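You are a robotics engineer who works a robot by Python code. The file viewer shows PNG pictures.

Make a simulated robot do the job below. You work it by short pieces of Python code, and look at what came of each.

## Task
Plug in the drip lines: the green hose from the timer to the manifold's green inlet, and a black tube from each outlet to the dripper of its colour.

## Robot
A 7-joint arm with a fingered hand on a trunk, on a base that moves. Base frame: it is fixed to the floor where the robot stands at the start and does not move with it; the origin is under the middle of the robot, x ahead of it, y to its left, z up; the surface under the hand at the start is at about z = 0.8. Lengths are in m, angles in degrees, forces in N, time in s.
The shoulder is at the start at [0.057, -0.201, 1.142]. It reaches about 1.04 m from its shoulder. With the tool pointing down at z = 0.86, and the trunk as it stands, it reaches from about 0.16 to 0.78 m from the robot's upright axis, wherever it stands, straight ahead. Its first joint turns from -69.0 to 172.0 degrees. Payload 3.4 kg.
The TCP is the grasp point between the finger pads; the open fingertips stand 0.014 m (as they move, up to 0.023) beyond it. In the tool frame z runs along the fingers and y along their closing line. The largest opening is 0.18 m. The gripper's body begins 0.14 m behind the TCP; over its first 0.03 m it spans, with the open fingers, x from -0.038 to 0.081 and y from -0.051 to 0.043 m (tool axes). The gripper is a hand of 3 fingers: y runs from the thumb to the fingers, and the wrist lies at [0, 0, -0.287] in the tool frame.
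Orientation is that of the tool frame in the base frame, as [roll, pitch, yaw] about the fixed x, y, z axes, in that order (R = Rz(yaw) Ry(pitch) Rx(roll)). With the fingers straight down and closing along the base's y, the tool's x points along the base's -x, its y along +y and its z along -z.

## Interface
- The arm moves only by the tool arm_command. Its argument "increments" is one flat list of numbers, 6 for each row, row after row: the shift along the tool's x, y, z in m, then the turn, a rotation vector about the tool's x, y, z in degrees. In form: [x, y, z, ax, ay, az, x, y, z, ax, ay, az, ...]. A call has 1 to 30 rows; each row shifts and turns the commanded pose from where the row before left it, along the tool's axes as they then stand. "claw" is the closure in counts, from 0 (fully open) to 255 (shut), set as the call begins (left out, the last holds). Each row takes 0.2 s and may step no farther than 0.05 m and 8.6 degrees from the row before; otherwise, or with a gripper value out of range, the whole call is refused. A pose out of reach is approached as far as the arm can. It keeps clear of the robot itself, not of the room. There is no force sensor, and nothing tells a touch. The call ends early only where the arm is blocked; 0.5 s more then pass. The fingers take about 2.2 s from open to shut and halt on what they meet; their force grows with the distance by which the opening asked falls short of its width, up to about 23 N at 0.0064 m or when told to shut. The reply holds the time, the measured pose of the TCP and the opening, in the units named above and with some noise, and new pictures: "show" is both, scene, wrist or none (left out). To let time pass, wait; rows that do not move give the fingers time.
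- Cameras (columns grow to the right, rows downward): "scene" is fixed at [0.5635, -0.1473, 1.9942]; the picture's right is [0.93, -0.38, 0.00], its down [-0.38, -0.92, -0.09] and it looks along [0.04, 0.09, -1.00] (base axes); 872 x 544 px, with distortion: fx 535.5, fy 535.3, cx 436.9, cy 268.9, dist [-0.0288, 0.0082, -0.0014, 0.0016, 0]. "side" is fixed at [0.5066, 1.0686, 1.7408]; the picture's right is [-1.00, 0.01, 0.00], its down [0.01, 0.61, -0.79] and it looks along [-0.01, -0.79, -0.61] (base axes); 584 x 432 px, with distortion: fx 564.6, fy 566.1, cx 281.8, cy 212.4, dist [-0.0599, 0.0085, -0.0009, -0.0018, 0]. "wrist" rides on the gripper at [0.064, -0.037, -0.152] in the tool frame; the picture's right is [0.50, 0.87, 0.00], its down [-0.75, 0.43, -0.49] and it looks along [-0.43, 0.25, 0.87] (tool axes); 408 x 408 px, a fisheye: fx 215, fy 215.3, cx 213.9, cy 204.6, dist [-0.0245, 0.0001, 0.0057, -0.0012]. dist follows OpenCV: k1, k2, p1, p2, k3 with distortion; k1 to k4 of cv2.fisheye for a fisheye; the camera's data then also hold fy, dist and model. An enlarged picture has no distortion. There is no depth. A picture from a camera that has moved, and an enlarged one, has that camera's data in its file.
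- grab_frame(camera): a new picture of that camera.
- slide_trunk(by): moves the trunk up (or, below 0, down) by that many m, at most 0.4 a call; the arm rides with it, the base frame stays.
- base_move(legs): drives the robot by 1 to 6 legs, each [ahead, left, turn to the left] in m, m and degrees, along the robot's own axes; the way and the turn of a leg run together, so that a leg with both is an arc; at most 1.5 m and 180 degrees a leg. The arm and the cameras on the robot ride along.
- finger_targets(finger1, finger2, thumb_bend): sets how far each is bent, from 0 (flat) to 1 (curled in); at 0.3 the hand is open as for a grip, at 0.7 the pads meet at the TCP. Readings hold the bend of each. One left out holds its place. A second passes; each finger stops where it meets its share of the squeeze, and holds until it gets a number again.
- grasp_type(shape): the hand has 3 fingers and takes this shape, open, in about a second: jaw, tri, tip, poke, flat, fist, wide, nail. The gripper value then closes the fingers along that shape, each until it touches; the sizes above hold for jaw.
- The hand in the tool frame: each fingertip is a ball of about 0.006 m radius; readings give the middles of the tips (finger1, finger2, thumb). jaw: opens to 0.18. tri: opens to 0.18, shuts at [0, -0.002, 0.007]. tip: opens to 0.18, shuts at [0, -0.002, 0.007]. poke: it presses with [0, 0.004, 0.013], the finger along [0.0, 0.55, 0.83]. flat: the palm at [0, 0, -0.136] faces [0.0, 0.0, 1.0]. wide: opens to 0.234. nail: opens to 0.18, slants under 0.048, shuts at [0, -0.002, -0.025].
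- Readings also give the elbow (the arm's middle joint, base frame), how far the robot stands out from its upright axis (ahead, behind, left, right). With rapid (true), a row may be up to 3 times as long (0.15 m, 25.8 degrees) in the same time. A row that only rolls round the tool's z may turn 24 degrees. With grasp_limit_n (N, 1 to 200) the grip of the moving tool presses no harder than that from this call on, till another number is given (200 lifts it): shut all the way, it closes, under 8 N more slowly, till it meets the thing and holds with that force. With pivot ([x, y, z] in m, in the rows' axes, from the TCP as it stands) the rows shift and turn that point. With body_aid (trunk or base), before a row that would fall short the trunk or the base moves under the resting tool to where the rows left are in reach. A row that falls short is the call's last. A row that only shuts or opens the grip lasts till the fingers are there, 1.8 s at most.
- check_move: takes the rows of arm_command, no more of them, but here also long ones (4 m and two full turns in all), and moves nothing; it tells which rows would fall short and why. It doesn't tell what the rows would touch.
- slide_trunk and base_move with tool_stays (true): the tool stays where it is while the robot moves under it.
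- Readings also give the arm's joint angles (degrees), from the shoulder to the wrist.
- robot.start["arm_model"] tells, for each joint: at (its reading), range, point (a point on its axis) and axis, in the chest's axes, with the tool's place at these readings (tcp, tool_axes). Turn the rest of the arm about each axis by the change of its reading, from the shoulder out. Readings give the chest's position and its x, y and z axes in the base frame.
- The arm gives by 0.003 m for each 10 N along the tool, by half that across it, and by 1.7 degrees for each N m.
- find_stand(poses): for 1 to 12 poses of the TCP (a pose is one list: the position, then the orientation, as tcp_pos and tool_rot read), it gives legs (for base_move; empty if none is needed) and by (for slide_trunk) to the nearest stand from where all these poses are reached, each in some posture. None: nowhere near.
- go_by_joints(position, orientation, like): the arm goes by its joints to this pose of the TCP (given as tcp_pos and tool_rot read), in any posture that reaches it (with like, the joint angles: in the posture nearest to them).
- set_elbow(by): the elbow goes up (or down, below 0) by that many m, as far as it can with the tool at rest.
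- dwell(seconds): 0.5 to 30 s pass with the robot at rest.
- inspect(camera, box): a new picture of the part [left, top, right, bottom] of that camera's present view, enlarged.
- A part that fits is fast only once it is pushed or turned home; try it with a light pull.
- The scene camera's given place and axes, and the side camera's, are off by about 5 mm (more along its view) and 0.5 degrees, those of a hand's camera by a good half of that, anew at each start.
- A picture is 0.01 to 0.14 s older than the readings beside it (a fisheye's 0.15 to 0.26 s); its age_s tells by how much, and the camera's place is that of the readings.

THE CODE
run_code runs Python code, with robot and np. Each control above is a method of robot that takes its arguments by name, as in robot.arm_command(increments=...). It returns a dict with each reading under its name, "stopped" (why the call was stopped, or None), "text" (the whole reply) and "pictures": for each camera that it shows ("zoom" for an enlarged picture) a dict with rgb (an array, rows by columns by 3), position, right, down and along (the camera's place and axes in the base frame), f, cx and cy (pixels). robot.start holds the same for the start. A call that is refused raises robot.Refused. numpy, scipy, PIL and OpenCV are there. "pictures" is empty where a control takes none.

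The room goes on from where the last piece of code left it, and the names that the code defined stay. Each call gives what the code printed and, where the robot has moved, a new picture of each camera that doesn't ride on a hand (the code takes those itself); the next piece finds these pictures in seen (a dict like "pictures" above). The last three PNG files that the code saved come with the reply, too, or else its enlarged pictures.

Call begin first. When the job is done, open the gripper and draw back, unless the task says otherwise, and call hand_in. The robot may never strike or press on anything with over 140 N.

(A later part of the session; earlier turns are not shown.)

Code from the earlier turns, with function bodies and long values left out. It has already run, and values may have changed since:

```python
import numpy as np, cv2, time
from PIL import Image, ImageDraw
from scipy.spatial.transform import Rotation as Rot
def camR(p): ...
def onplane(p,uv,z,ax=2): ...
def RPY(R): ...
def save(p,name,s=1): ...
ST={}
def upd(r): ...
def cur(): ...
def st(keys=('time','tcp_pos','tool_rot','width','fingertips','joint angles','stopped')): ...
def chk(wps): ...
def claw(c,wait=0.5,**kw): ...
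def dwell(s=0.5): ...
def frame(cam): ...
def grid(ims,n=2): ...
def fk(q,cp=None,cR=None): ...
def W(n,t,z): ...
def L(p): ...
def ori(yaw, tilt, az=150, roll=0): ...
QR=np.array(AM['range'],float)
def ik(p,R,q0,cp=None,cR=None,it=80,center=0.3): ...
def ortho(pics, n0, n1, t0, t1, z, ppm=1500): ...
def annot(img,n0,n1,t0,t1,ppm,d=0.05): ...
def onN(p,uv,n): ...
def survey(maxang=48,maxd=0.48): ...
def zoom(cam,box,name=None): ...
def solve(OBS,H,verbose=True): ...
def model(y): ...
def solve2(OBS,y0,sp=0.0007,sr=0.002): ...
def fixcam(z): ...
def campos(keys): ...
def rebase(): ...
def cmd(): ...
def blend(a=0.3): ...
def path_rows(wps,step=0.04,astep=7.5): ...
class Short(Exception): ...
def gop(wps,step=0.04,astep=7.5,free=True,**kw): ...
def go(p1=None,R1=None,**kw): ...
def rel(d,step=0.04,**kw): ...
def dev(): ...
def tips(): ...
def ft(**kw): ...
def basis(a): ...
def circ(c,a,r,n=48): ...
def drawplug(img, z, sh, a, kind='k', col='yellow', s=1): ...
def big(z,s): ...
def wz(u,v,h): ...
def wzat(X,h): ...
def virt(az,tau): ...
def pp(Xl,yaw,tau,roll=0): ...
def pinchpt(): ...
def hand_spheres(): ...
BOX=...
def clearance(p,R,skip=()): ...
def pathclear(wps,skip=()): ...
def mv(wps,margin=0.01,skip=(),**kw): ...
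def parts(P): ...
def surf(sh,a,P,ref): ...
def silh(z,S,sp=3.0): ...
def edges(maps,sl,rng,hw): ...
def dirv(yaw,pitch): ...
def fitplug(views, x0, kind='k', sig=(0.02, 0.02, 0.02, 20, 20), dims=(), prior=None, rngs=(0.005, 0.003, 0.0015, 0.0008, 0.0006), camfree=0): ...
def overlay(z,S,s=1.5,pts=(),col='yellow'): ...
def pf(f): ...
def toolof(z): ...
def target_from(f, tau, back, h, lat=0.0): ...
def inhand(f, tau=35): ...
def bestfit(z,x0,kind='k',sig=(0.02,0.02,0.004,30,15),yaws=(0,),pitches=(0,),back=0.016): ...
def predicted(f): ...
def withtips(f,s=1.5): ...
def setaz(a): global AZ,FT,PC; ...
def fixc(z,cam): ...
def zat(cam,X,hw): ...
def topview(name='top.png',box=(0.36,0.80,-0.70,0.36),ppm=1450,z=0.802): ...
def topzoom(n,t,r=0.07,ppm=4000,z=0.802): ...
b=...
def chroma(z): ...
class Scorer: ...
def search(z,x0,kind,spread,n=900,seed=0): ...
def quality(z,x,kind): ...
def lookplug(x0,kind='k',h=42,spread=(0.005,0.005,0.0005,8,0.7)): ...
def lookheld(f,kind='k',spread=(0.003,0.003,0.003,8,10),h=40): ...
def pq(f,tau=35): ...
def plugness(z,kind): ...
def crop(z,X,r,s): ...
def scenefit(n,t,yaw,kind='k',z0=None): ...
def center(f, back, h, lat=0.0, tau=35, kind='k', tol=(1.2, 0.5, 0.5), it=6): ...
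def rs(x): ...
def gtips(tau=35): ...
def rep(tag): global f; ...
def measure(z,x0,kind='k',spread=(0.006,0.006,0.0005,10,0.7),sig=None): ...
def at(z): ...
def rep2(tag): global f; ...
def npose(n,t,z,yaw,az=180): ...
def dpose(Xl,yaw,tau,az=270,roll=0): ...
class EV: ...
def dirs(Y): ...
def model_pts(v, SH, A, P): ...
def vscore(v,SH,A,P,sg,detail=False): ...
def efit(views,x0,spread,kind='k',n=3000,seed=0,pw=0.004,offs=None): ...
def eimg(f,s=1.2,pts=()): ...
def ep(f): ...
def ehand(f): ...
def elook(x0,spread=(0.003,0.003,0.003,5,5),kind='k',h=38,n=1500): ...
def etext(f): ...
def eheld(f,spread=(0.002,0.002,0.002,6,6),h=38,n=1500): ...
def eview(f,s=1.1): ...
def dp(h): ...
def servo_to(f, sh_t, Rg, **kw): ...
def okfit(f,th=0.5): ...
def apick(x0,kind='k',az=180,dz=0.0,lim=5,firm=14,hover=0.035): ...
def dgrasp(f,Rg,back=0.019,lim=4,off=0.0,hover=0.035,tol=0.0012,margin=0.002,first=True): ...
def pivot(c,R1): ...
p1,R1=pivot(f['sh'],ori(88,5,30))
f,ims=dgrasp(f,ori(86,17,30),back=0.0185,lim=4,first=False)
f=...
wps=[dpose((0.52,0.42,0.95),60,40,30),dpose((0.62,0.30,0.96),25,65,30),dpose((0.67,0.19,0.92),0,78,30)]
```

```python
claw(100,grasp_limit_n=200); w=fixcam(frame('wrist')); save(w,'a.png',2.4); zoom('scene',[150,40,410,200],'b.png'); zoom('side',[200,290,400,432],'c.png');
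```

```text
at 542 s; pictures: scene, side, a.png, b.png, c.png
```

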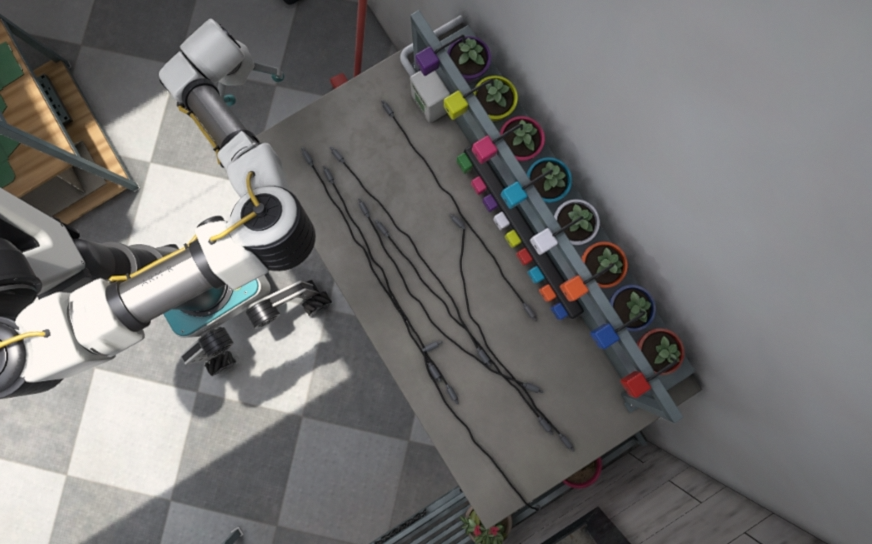

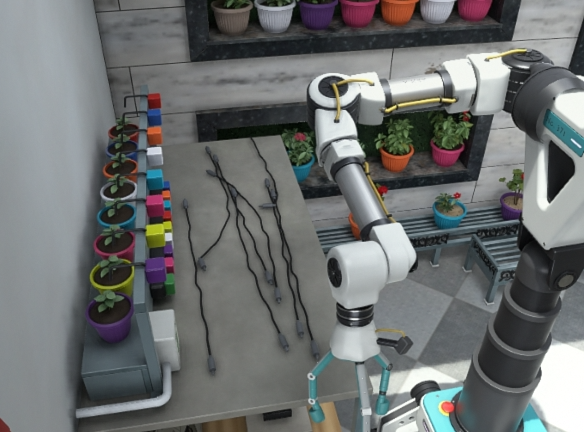

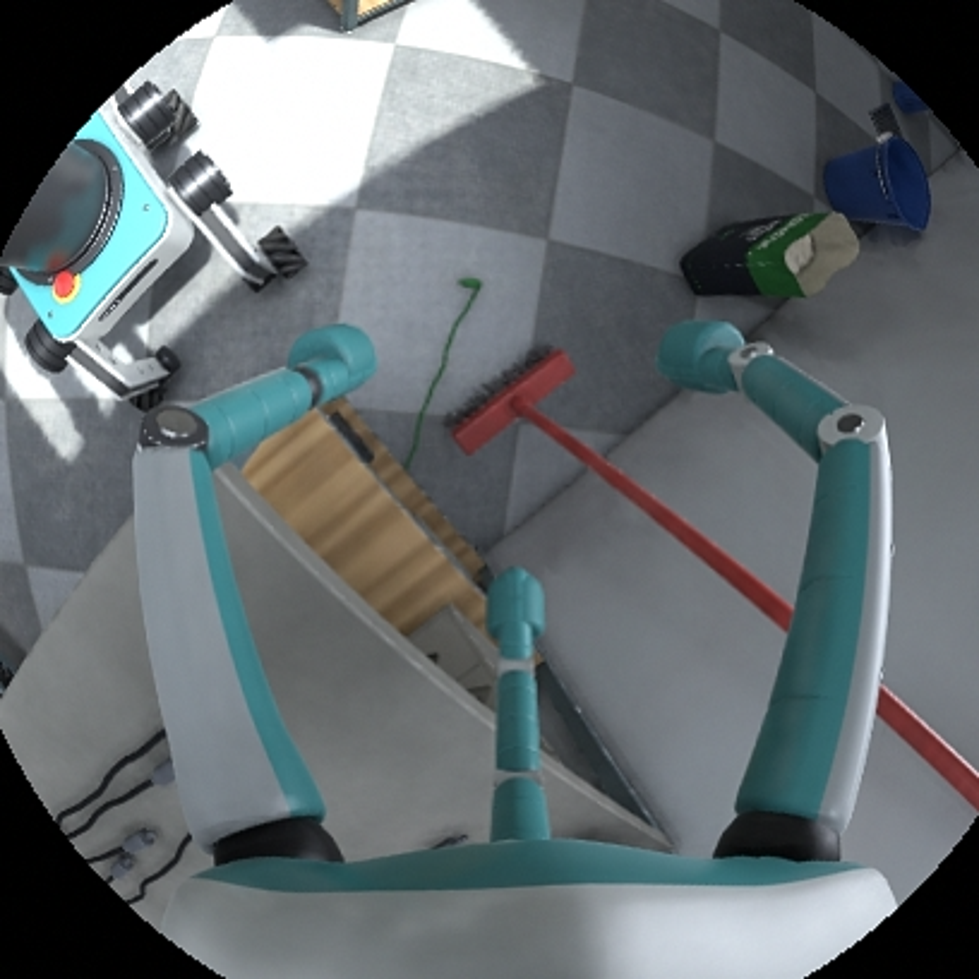

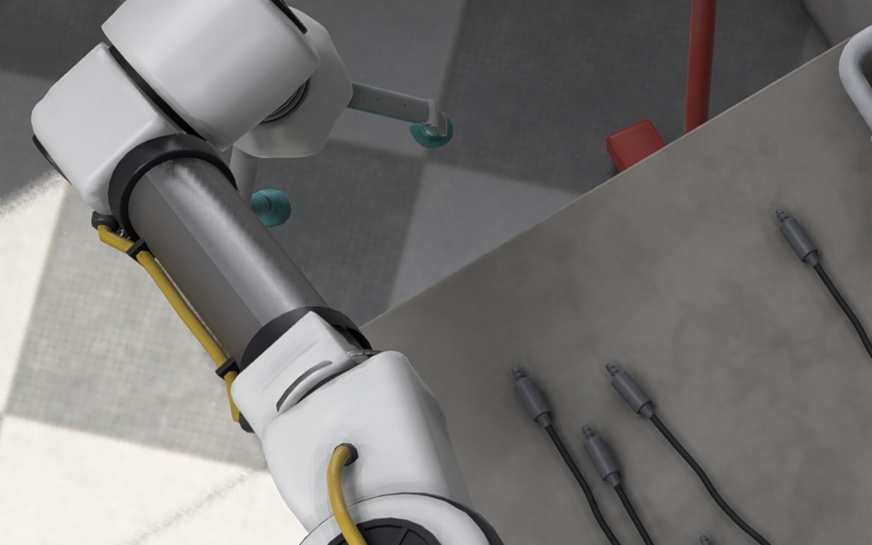

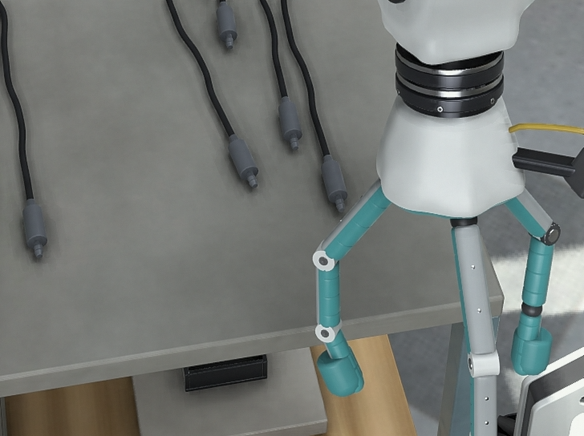

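```python
for nm,uv in [('plug',(470,285)),('hose',(445,360)),('hose2',(408,468)),('broom1',(565,360)),('broom2',(462,445)),('wheel',(285,258)),('bag',(690,270)),('leg',(340,400))]:
    X=onplane(w,np.array(uv)/2.4,0.01); print(nm,X.round(3),L(X).round(3))
Xf=onplane(w,np.array((470,285))/2.4,0.01); z=wzat(Xf,34); save(z,'a.png',1.6)
R=ori(0,0,180)
for zz in (-0.012,0.1):
    r=robot.find_stand(poses=[[*Xf[:2],zz,*RPY(R)]]); print(r['text'])
print(ST['text'])
```

```text
plug [0.337 0.726 0.01 ] [0.456 0.658 0.01 ]
hose [0.45  0.614 0.01 ] [0.548 0.528 0.01 ]
hose2 [0.608 0.446 0.01 ] [0.675 0.336 0.01 ]
broom1 [0.566 0.843 0.01 ] [0.702 0.734 0.01 ]
broom2 [0.622 0.566 0.01 ] [0.709 0.451 0.01 ]
wheel [0.116 0.43  0.01 ] [0.188 0.404 0.01 ]
bag [0.503 1.232 0.01 ] [0.706 1.128 0.01 ]
leg [0.417 0.395 0.01 ] [0.479 0.318 0.01 ]
legs: [[0.225, 0.375, 0.0], [0.0, 0.0, 30.0]]
by: -0.3
legs: [[0.225, 0.525, 0.0]]
by: -0.3
time: 542.0
tcp_pos: [0.3698, 0.5081, 0.8652]
tool_rot: [169.8, -17.3, 127.7]
width: 0.1097
shape: jaw
bend: [0.46, 0.46, 0.46]
fingertips: [[0.054, 0.0313, 0.007], [-0.0523, 0.0304, 0.0071], [0.0008, -0.0608, 0.0081]]
joint angles: [88.1, 8.6, -108.5, 104.8, 76.8, -53.1, 74.1]
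elbow: [0.3882, 0.06, 1.2406]
trunk travel left (down, up): [-0.379, 0.163]
robot x, y, heading: [-0.0553, 0.2129, 10.0]
stands out: [0.546, 0.288, 0.289, 0.299]
chest position: [-0.0441, 0.2117, 1.2734]
chest axes: [[0.9845, 0.1738, -0.0253], [-0.1738, 0.9848, 0.0018], [0.0252, 0.0027, 0.9997]]
at 542 s; pictures: scene, side, a.png
```

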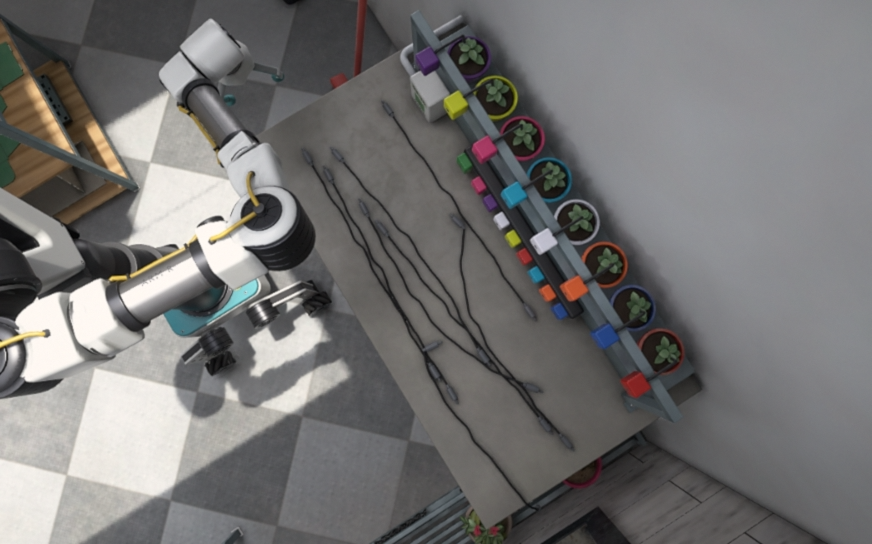

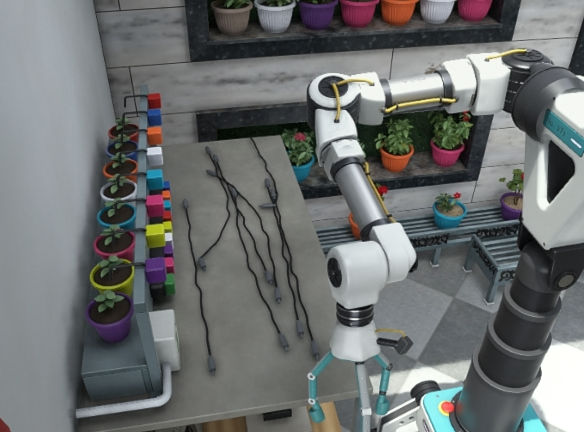

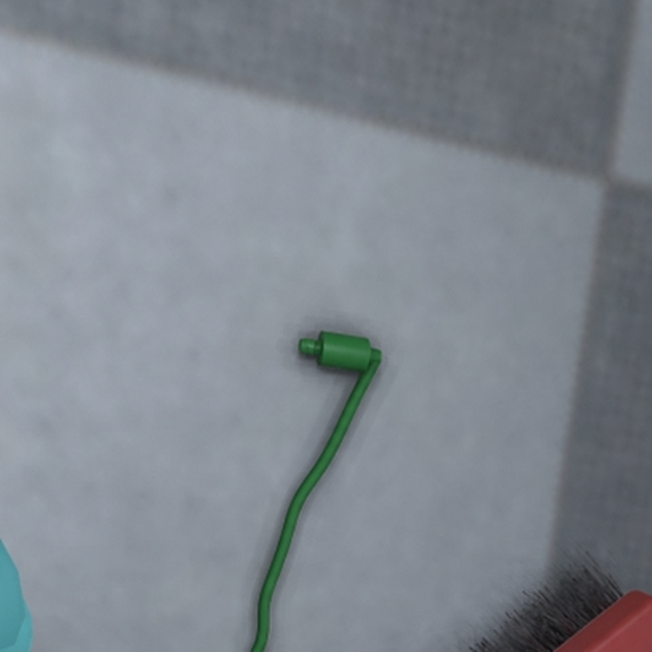

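```python
upd(robot.grasp_type(shape='jaw'))
mv([(W(0.36,0.52,1.0),ori(120,-15,30))],margin=0.02); dwell(); w1=fixcam(frame('wrist')); print(L(w1['position']),L(camR(w1)[2]))
b=(-0.7,1.0,-0.1,1.7)
def floorview(p,b,ppm=450):
    img=ortho([p],*b,0.0,ppm); im=Image.fromarray(annot(img,*b,ppm,0.1)); return np.array(im)
save(grid([floorview(w1,b),floorview(fixc(frame('scene'),'scene'),b)]),'a.png'); save(w1,'b.png',2)
```

```text
would fall short: row 1 (row 1: joint 2 at its end (1 is at the shoulder); short by 0.013 m and 3.0 degrees; no clear posture reaches the last pose from here; it does with the base 0.071 m ahead and 0.071 to the left; it does with the tool turned by [5.0, 14.0, -2.0] degrees about the base axes; with body_aid the robot looks for a place from which the rows are in reach)
fingertips at the last pose, as now bent (base frame): [[0.208, 0.645, 0.969], [0.358, 0.59, 1.007], [0.232, 0.486, 1.005]]
Traceback (most recent call last):
  File "code78", line 3, in <module>
    mv([(W(0.36,0.52,1.0),ori(120,-15,30))],margin=0.02); dwell(); w1=fixcam(frame('wrist')); print(L(w1['position']),L(camR(w1)[2]))
    ~~^^^^^^^^^^^^^^^^^^^^^^^^^^^^^^^^^^^^^^^^^^^^^^^^^^
Short
at 543 s; pictures: scene, side
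```

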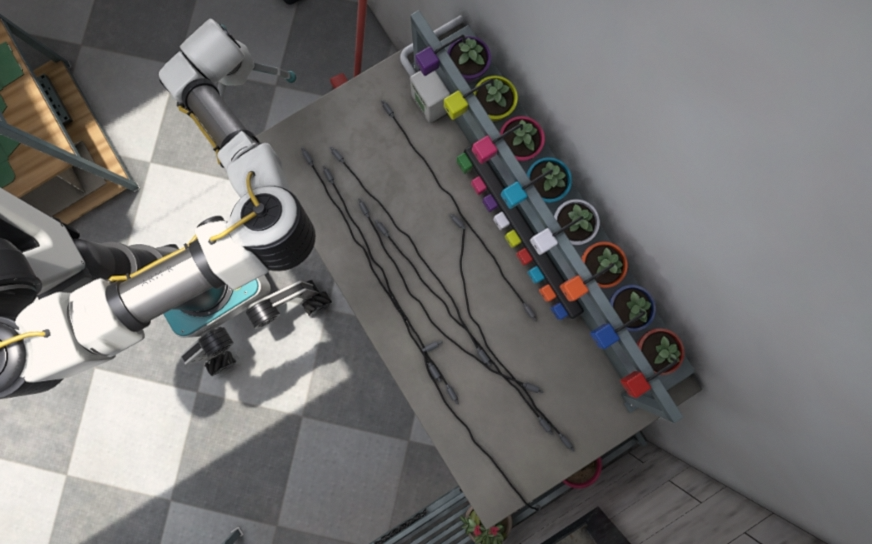

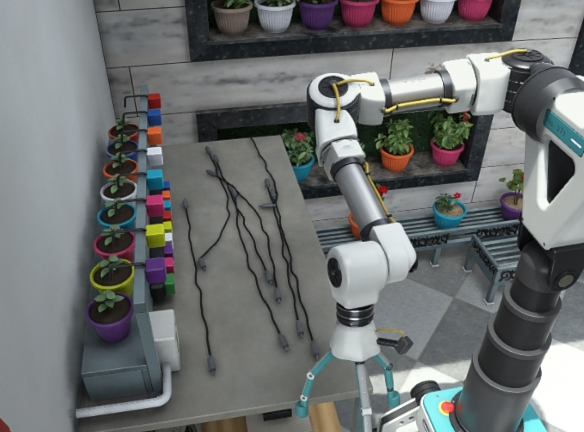

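```python
mv([(W(0.44,0.42,1.0),ori(30,0,150)),(W(0.42,0.42,1.0),ori(110,5,150))],margin=0.02); dwell(); w1=fixcam(frame('wrist')); print(L(w1['position']),L(camR(w1)[2]))
b=(-0.7,1.0,-0.1,1.7)
def floorview(p,b,ppm=450):
    img=ortho([p],*b,0.0,ppm); im=Image.fromarray(annot(img,*b,ppm,0.1)); return np.array(im)
save(grid([floorview(w1,b),floorview(fixc(frame('scene'),'scene'),b)]),'a.png'); save(w1,'b.png',2)
```

```text
[0.4502 0.3403 1.1488] [-0.1906  0.5258 -0.829 ]
at 548 s; pictures: scene, side, a.png, b.png
```

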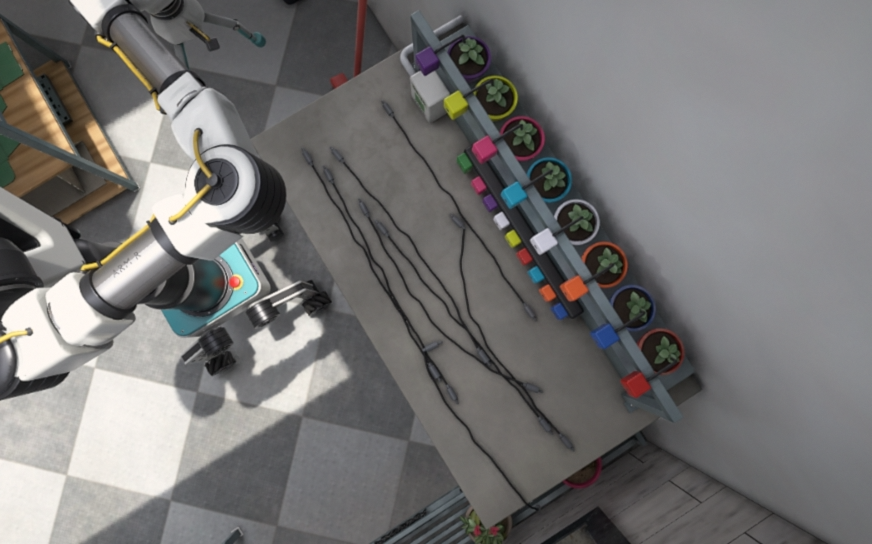

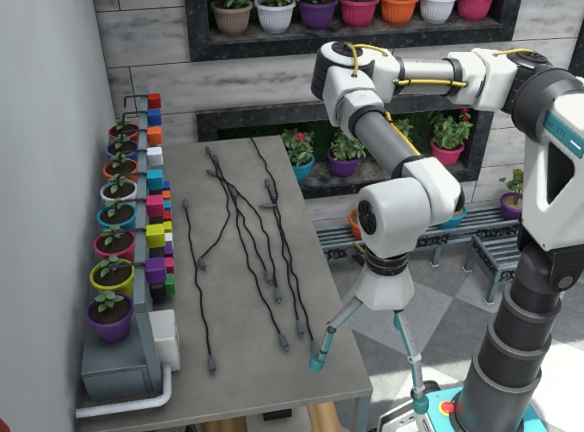

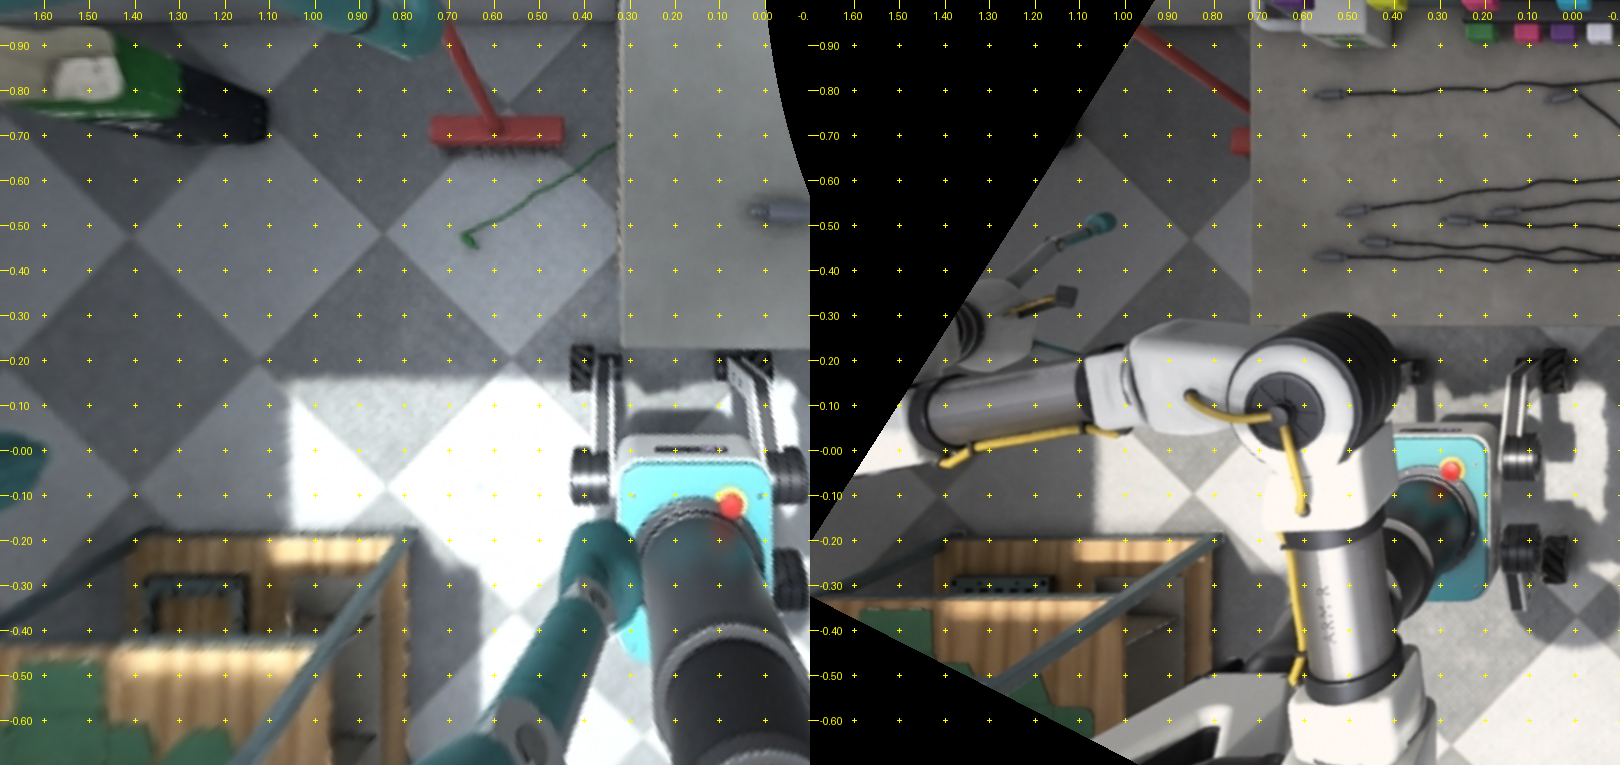

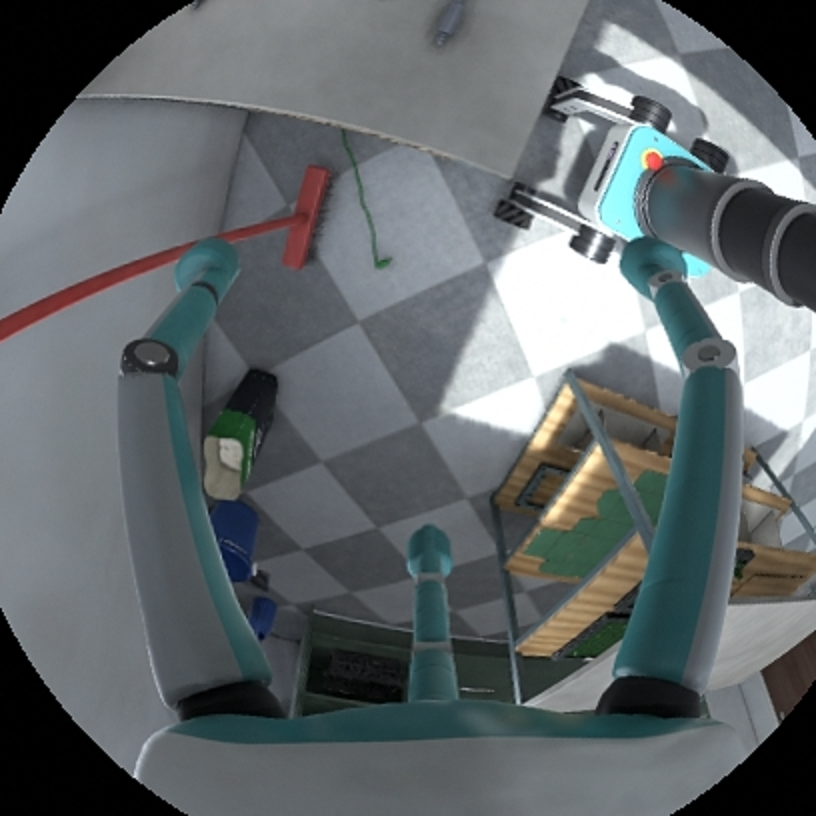

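```python
claw(200)
mv([(W(0.44,0.30,1.0),ori(30,0,150)),(W(0.42,0.04,1.0),ori(-20,0,180))],margin=0.02); st()
upd(robot.base_move(legs=[[-0.03,0.25,0],[0,0,40],[0.085,0,0]])); print(ST['text']); rebase(); print(L([*ST['robot x, y, heading'][:2],0]),L(cur()[0]))
BOX['broomhead']=((0.66,0.76),(0.44,0.76),(0,0.08)); BOX['broom']=((0.70,1.0),(0.55,0.66),(0,1.4)); BOX['floor']=((-3,3),(-3,3),(-1,0.0)); BOX['table']=((0.379,0.92),(-0.682,0.333),(0.0,0.7955))
save(frame('wrist'),'a.png',2)
```

```text
{'time': 555.9, 'tcp_pos': [0.4033, 0.1126, 1.0014], 'tool_rot': [180.0, 0.0, 169.7], 'width': 0.0388, 'fingertips': [[0.0217, 0.0133, 0.0074], [-0.0222, 0.0131, 0.0067], [0.0006, -0.0257, 0.0069]], 'joint angles': [108.7, 54.9, -107.2, 135.3, 94.9, -81.3, 8.8], 'stopped': None}
time: 561.2
tcp_pos: [0.3424, 0.7354, 1.0007]
tool_rot: [-180.0, 0.0, -150.3]
width: 0.0388
shape: jaw
bend: [0.62, 0.62, 0.62]
fingertips: [[0.0217, 0.0133, 0.0074], [-0.0222, 0.0131, 0.0067], [0.0006, -0.0257, 0.0069]]
joint angles: [108.7, 55.8, -107.3, 135.3, 94.8, -81.2, 8.1]
elbow: [0.4758, 0.3973, 1.3432]
trunk travel left (down, up): [-0.384, 0.158]
robot x, y, heading: [-0.0762, 0.5172, 50.0]
stands out: [0.507, 0.275, 0.264, 0.579]
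chest position: [-0.0682, 0.5256, 1.2778]
chest axes: [[0.6425, 0.766, -0.0224], [-0.7661, 0.6427, 0.0016], [0.0156, 0.0162, 0.9997]]
[0.0131 0.5226 0.    ] [0.4627 0.6663 1.0007]
at 561 s; pictures: scene, side, a.png
```

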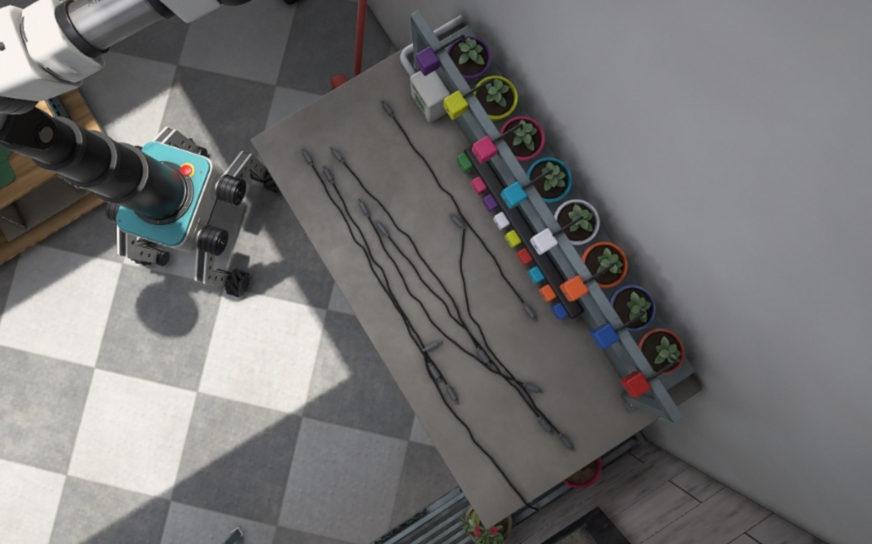

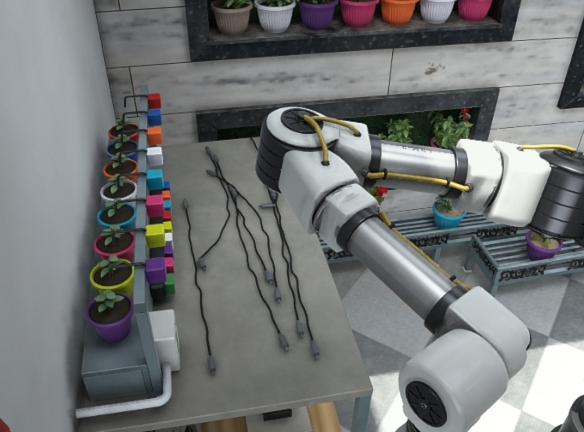

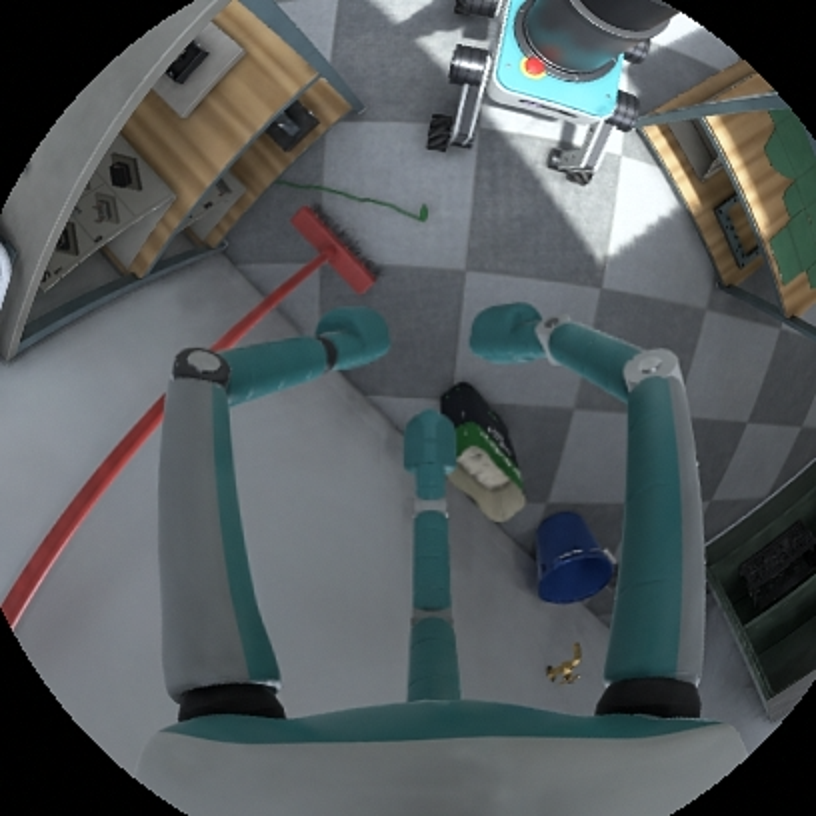

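```python
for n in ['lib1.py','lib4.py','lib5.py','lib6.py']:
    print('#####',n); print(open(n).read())
a=frame('scene'); b=frame('side'); c=frame('wrist')
save(a,'a.png',1.5); save(b,'b.png',2); save(c,'c.png',2)
```

```text
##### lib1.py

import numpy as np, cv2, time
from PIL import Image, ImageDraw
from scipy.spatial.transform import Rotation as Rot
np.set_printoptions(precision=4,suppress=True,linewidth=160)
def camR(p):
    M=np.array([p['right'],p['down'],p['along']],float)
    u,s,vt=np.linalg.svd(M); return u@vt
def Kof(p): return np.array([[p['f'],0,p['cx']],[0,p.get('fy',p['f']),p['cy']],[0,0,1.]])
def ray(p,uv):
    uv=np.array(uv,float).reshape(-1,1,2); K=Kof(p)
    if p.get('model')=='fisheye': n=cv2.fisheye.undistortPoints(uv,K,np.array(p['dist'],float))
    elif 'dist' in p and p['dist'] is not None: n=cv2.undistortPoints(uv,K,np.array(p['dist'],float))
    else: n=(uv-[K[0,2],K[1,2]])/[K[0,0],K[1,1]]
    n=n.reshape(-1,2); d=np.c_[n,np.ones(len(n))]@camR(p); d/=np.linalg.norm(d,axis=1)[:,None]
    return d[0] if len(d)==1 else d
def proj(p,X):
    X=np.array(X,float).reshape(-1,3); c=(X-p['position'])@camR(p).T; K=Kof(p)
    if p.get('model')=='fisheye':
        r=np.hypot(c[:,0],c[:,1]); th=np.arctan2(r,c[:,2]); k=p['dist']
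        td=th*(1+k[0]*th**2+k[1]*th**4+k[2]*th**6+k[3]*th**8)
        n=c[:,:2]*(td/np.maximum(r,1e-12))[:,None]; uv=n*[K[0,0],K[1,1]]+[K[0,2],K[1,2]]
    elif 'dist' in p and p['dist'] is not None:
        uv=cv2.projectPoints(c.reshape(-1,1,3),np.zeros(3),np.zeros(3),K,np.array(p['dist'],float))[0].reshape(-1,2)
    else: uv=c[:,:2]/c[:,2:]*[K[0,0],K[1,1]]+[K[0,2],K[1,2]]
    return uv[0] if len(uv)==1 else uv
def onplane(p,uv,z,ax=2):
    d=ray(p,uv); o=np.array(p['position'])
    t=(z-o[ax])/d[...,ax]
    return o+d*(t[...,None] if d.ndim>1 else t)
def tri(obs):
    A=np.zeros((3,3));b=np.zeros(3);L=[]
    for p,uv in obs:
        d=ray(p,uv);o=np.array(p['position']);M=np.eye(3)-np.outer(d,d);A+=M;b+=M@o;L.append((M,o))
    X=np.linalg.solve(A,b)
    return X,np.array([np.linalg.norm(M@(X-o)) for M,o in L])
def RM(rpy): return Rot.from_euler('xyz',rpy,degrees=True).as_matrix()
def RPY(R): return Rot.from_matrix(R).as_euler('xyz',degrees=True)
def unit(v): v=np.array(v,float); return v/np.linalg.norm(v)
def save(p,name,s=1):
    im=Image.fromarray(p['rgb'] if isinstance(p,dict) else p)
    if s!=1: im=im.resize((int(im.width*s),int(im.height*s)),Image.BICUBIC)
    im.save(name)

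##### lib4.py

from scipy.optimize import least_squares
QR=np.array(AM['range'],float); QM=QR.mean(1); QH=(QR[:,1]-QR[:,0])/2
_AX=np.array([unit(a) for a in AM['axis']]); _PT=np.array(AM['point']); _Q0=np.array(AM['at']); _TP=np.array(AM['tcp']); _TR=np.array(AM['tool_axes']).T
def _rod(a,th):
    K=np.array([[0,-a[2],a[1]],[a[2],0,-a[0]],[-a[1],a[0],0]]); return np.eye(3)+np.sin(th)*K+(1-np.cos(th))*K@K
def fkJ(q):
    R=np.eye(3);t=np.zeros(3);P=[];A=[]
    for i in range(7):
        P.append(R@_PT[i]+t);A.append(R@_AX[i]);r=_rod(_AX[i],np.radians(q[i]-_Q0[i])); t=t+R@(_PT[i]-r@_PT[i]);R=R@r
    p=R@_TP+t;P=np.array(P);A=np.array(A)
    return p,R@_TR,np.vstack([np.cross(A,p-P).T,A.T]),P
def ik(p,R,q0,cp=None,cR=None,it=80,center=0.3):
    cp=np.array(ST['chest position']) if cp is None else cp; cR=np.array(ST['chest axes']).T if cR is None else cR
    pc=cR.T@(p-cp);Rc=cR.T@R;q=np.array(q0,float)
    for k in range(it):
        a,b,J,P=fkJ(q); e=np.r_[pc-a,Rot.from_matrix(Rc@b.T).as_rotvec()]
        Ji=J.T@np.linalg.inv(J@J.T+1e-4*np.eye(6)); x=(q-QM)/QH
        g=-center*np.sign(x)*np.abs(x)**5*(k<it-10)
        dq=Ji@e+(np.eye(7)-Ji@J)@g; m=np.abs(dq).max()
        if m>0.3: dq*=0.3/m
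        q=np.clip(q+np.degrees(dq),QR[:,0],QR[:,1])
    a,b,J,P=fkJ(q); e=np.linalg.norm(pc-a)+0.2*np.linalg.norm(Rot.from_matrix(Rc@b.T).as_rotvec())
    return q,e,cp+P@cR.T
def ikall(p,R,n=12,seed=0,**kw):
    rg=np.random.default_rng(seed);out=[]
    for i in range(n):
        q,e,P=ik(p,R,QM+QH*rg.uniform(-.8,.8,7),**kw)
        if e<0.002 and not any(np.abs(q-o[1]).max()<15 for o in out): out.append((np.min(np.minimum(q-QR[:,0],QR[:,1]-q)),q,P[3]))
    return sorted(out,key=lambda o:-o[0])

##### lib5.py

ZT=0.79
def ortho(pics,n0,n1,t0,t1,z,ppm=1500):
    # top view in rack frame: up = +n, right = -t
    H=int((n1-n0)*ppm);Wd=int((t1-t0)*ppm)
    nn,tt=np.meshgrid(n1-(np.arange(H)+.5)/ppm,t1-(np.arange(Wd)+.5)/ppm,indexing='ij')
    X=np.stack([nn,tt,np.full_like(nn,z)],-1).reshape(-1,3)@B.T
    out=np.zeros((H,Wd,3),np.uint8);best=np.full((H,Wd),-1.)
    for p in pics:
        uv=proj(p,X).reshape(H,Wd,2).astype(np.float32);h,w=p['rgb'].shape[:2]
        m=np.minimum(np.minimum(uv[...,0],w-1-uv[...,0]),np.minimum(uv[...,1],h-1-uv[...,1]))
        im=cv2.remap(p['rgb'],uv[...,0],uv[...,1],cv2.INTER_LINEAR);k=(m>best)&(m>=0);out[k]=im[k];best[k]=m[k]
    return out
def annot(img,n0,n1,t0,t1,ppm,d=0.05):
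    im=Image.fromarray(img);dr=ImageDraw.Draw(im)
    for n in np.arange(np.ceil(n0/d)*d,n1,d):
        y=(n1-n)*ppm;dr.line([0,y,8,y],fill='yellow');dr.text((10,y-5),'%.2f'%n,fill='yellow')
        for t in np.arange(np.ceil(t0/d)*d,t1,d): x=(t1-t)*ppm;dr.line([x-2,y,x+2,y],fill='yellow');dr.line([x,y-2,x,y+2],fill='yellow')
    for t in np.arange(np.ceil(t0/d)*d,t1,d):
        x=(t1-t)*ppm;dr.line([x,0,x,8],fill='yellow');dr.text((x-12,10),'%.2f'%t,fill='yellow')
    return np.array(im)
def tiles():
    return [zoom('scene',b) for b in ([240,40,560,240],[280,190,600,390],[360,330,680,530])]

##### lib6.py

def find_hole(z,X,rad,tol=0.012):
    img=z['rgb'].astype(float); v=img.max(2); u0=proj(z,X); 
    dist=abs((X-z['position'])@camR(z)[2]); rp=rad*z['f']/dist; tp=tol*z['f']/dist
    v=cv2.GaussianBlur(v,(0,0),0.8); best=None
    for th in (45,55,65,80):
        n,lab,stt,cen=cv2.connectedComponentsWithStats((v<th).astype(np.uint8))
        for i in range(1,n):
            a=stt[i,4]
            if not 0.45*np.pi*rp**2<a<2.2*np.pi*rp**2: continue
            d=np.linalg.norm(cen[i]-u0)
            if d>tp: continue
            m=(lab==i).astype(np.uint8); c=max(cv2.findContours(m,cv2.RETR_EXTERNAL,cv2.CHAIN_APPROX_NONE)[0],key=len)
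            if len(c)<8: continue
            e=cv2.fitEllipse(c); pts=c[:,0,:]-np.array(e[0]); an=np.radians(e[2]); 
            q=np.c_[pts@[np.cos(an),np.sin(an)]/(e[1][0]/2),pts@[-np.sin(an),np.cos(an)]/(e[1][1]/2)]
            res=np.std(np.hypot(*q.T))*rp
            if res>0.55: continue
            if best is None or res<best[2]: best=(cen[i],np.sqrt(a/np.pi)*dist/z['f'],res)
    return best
at 561 s; pictures: a.png, b.png, c.png
```

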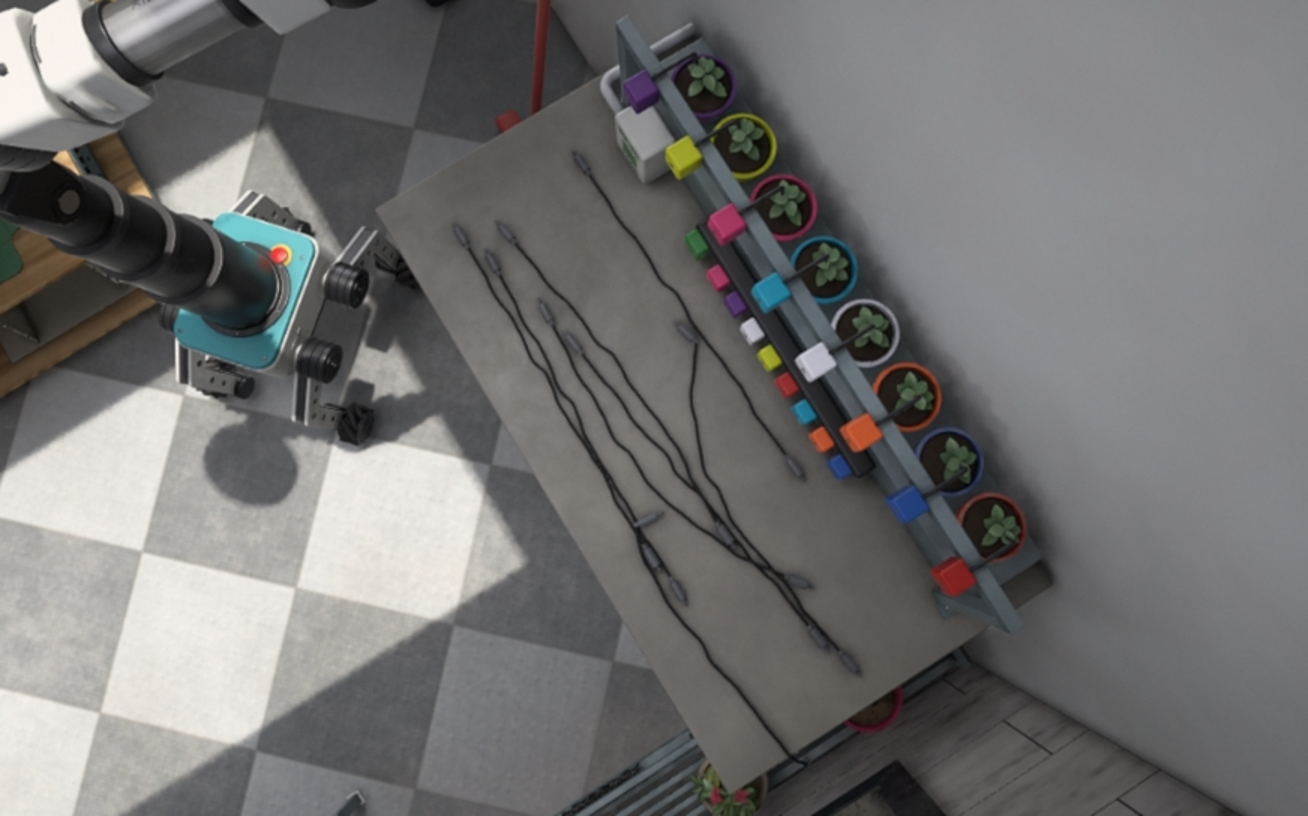

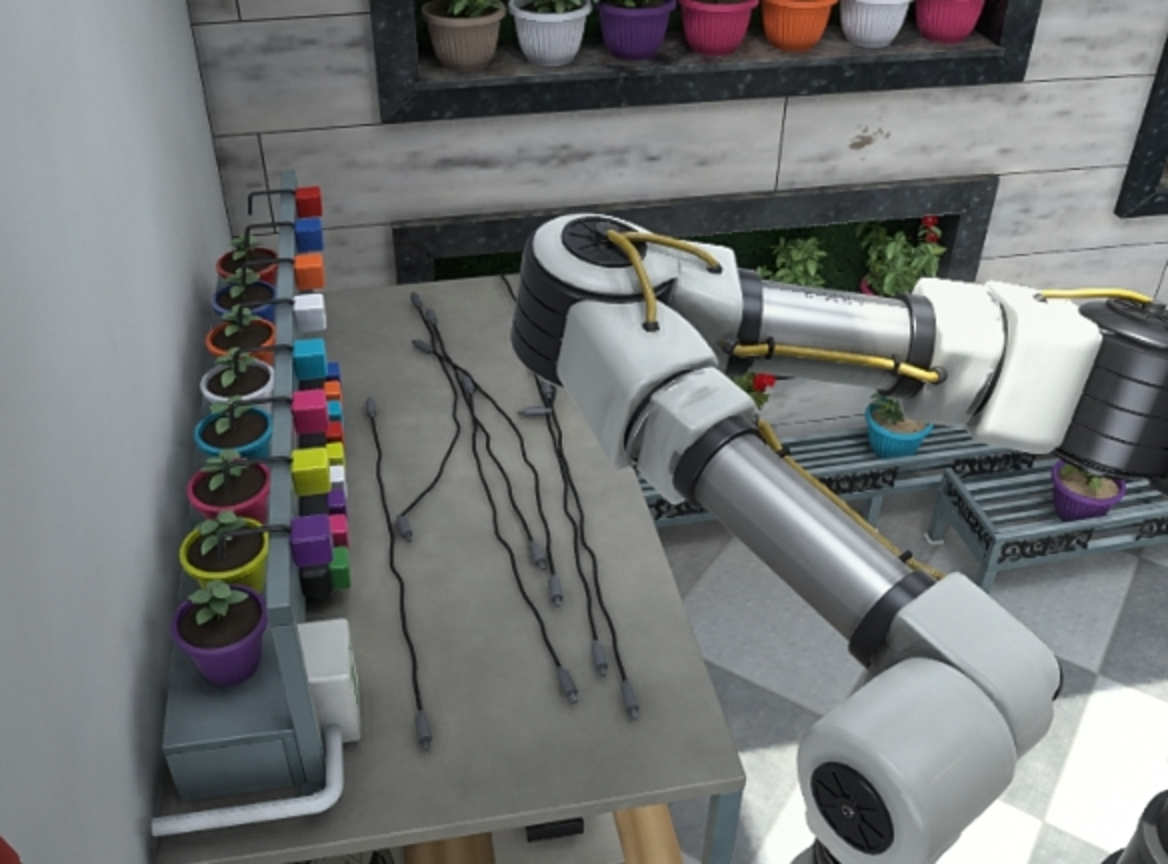

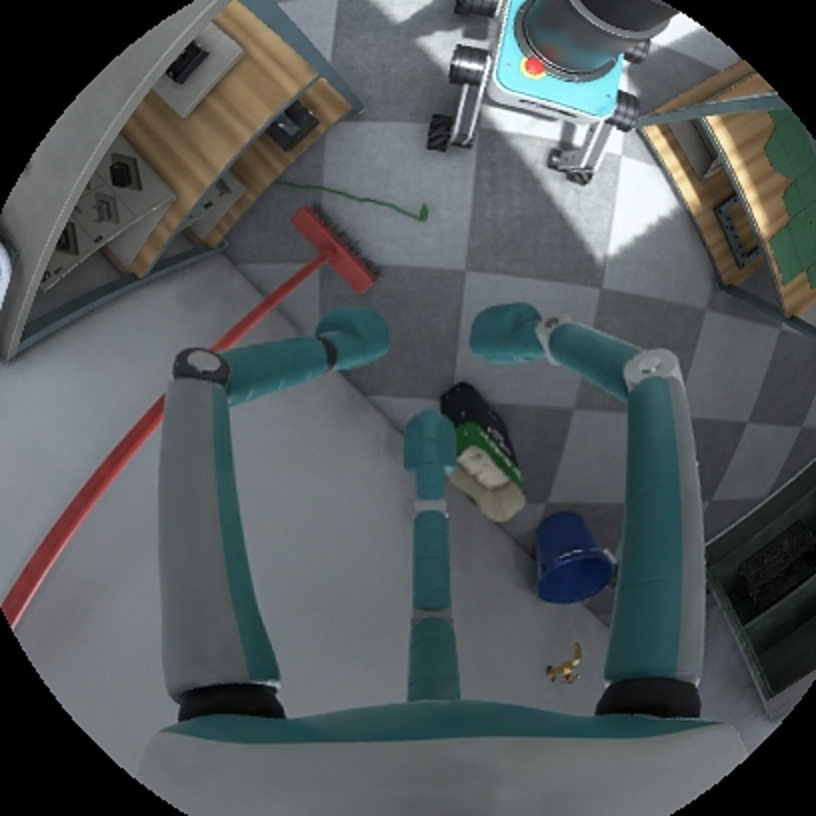

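```python
print(QR)
p,R,P=fk(ST['joint angles']); print(L(P))
print(robot.start['chest position'])
Rg=ori(30,0,180); pg=W(0.46,0.656,0.033)
print(robot.find_stand(poses=[list(pg)+list(RPY(Rg))])['text'])
cp=np.array(ST['chest position'])
def armclear(P,r=0.075):
    best=(9,None,None)
    for nm,(i,j) in {'upper':(1,3),'fore':(3,5)}.items():
        X=L(np.linspace(P[i],P[j],12))
        for k,b in BOX.items():
            b=np.array(b); d=np.linalg.norm(np.maximum(np.maximum(b[:,0]-X,X-b[:,1]),0),axis=1).min()-r
            if d<best[0]: best=(round(float(d),3),k,nm)
    return best
for dz in (-0.25,-0.3,-0.38):
    print(dz)
    rg=np.random.default_rng(0)
    res=[]
    for i in range(25):
        q,e,P=ik(pg,Rg,np.array(ST['joint angles'])+rg.normal(size=7)*35,cp=cp+[0,0,dz],center=0.0)
        if e<0.002: res.append((L(P[3])[1],q.round(),L(P[3]).round(3),armclear(P)))
    for r in sorted(res,key=lambda r:r[0])[::2]: print(r[1:])
```

```text
[[ -66.  170.]
 [ -23.  147.]
 [-147.  147.]
 [   2.  144.]
 [-164.  164.]
 [-115.  115.]
 [-172.  172.]]
[[0.1158 0.4439 1.2775]
 [0.1641 0.3867 1.2774]
 [0.2731 0.3536 1.2969]
 [0.5366 0.3072 1.3409]
 [0.5123 0.4219 1.3267]
 [0.4595 0.6641 1.2905]
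 [0.4597 0.6643 1.2355]]
[0.0412, 0.0002, 1.1441]
legs: [[0.225, 0.075, 0.0]]
by: -0.3
-0.25
-0.3
-0.38
(array([  39.,   24., -105.,   60.,   52.,  -40.,  -19.]), array([0.412, 0.428, 0.604]), (0.013, 'table', 'upper'))
(array([  40.,   24., -108.,   61.,   54.,  -39.,  -17.]), array([0.417, 0.433, 0.609]), (0.017, 'table', 'upper'))
(array([  41.,   24., -110.,   61.,   54.,  -38.,  -16.]), array([0.419, 0.436, 0.612]), (0.019, 'table', 'upper'))
(array([  47.,   22., -123.,   61.,   59.,  -33.,  -10.]), array([0.432, 0.457, 0.628]), (0.032, 'table', 'upper'))
(array([  47.,   22., -124.,   61.,   59.,  -32.,  -10.]), array([0.433, 0.459, 0.63 ]), (0.033, 'table', 'upper'))
(array([  51.,   20., -133.,   62.,   63.,  -28.,   -5.]), array([0.439, 0.478, 0.641]), (0.044, 'table', 'upper'))
(array([  52.,   19., -135.,   62.,   63.,  -27.,   -4.]), array([0.439, 0.483, 0.644]), (0.047, 'table', 'upper'))
(array([  52.,   19., -137.,   62.,   64.,  -26.,   -3.]), array([0.44 , 0.486, 0.646]), (0.049, 'table', 'upper'))
(array([  54.,   18., -140.,   62.,   65.,  -24.,   -1.]), array([0.441, 0.494, 0.65 ]), (0.053, 'table', 'upper'))
(array([  56.,   15., -147.,   62.,   67.,  -20.,    3.]), array([0.441, 0.51 , 0.658]), (0.062, 'table', 'upper'))
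(array([  56.,   15., -147.,   62.,   67.,  -20.,    3.]), array([0.441, 0.51 , 0.658]), (0.062, 'table', 'upper'))
(array([  56.,   15., -147.,   62.,   67.,  -20.,    3.]), array([0.441, 0.51 , 0.658]), (0.062, 'table', 'upper'))
at 561 s; pictures: scene, side
```

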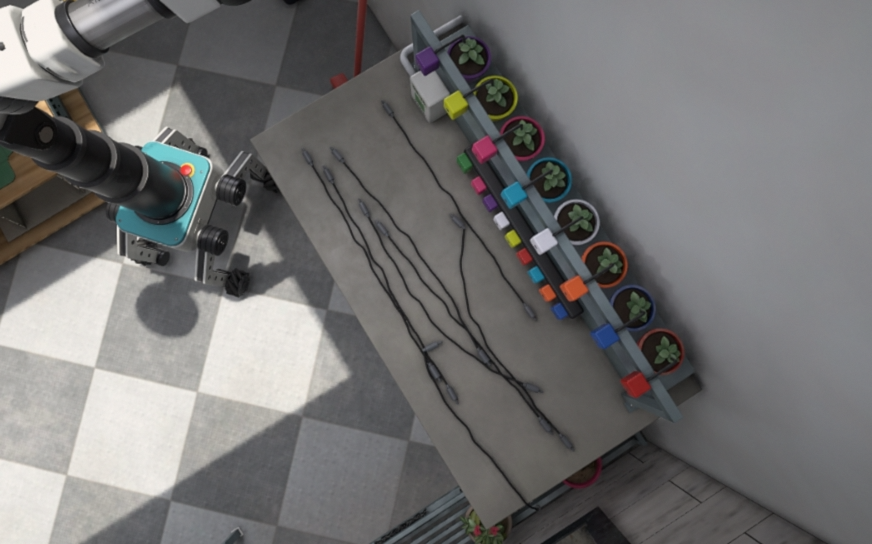

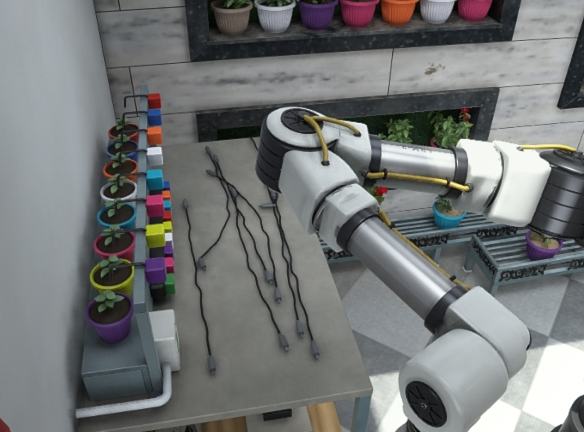

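```python
bx,by,bh=ST['robot x, y, heading']
Rb=Rot.from_euler('z',bh,degrees=True).as_matrix()
for uv,z in [((236,283),0.04),((262,175),0.04),((110,212),0.04),((160,258),0.04),((190,145),0.04),((199,281),0.12),((246,152),0.12),((118,255),0.12),((172,130),0.12)]:
    X=onplane(seen['scene'],uv,z); print(uv,L(X).round(3),(Rb.T@(X-[bx,by,0])).round(3))
z=zoom('scene',[80,110,320,310]); save(z,'a.png',1.2)
```

```text
(236, 283) [-0.026  0.264  0.04 ] [-0.197 -0.173  0.04 ]
(262, 175) [0.26  0.563 0.04 ] [ 0.215 -0.129  0.04 ]
(110, 212) [-0.298  0.747  0.04 ] [-0.093  0.372  0.04 ]
(160, 258) [-0.221  0.495  0.04 ] [-0.197  0.13   0.04 ]
(190, 145) [0.086 0.81  0.04 ] [0.241 0.172 0.04 ]
(199, 281) [-0.111  0.319  0.12 ] [-0.227 -0.075  0.12 ]
(246, 152) [0.265 0.634 0.12 ] [ 0.264 -0.077  0.12 ]
(118, 255) [-0.314  0.555  0.12 ] [-0.229  0.236  0.12 ]
(172, 130) [0.076 0.851 0.12 ] [0.26  0.211 0.12 ]
at 561 s; pictures: a.png
```

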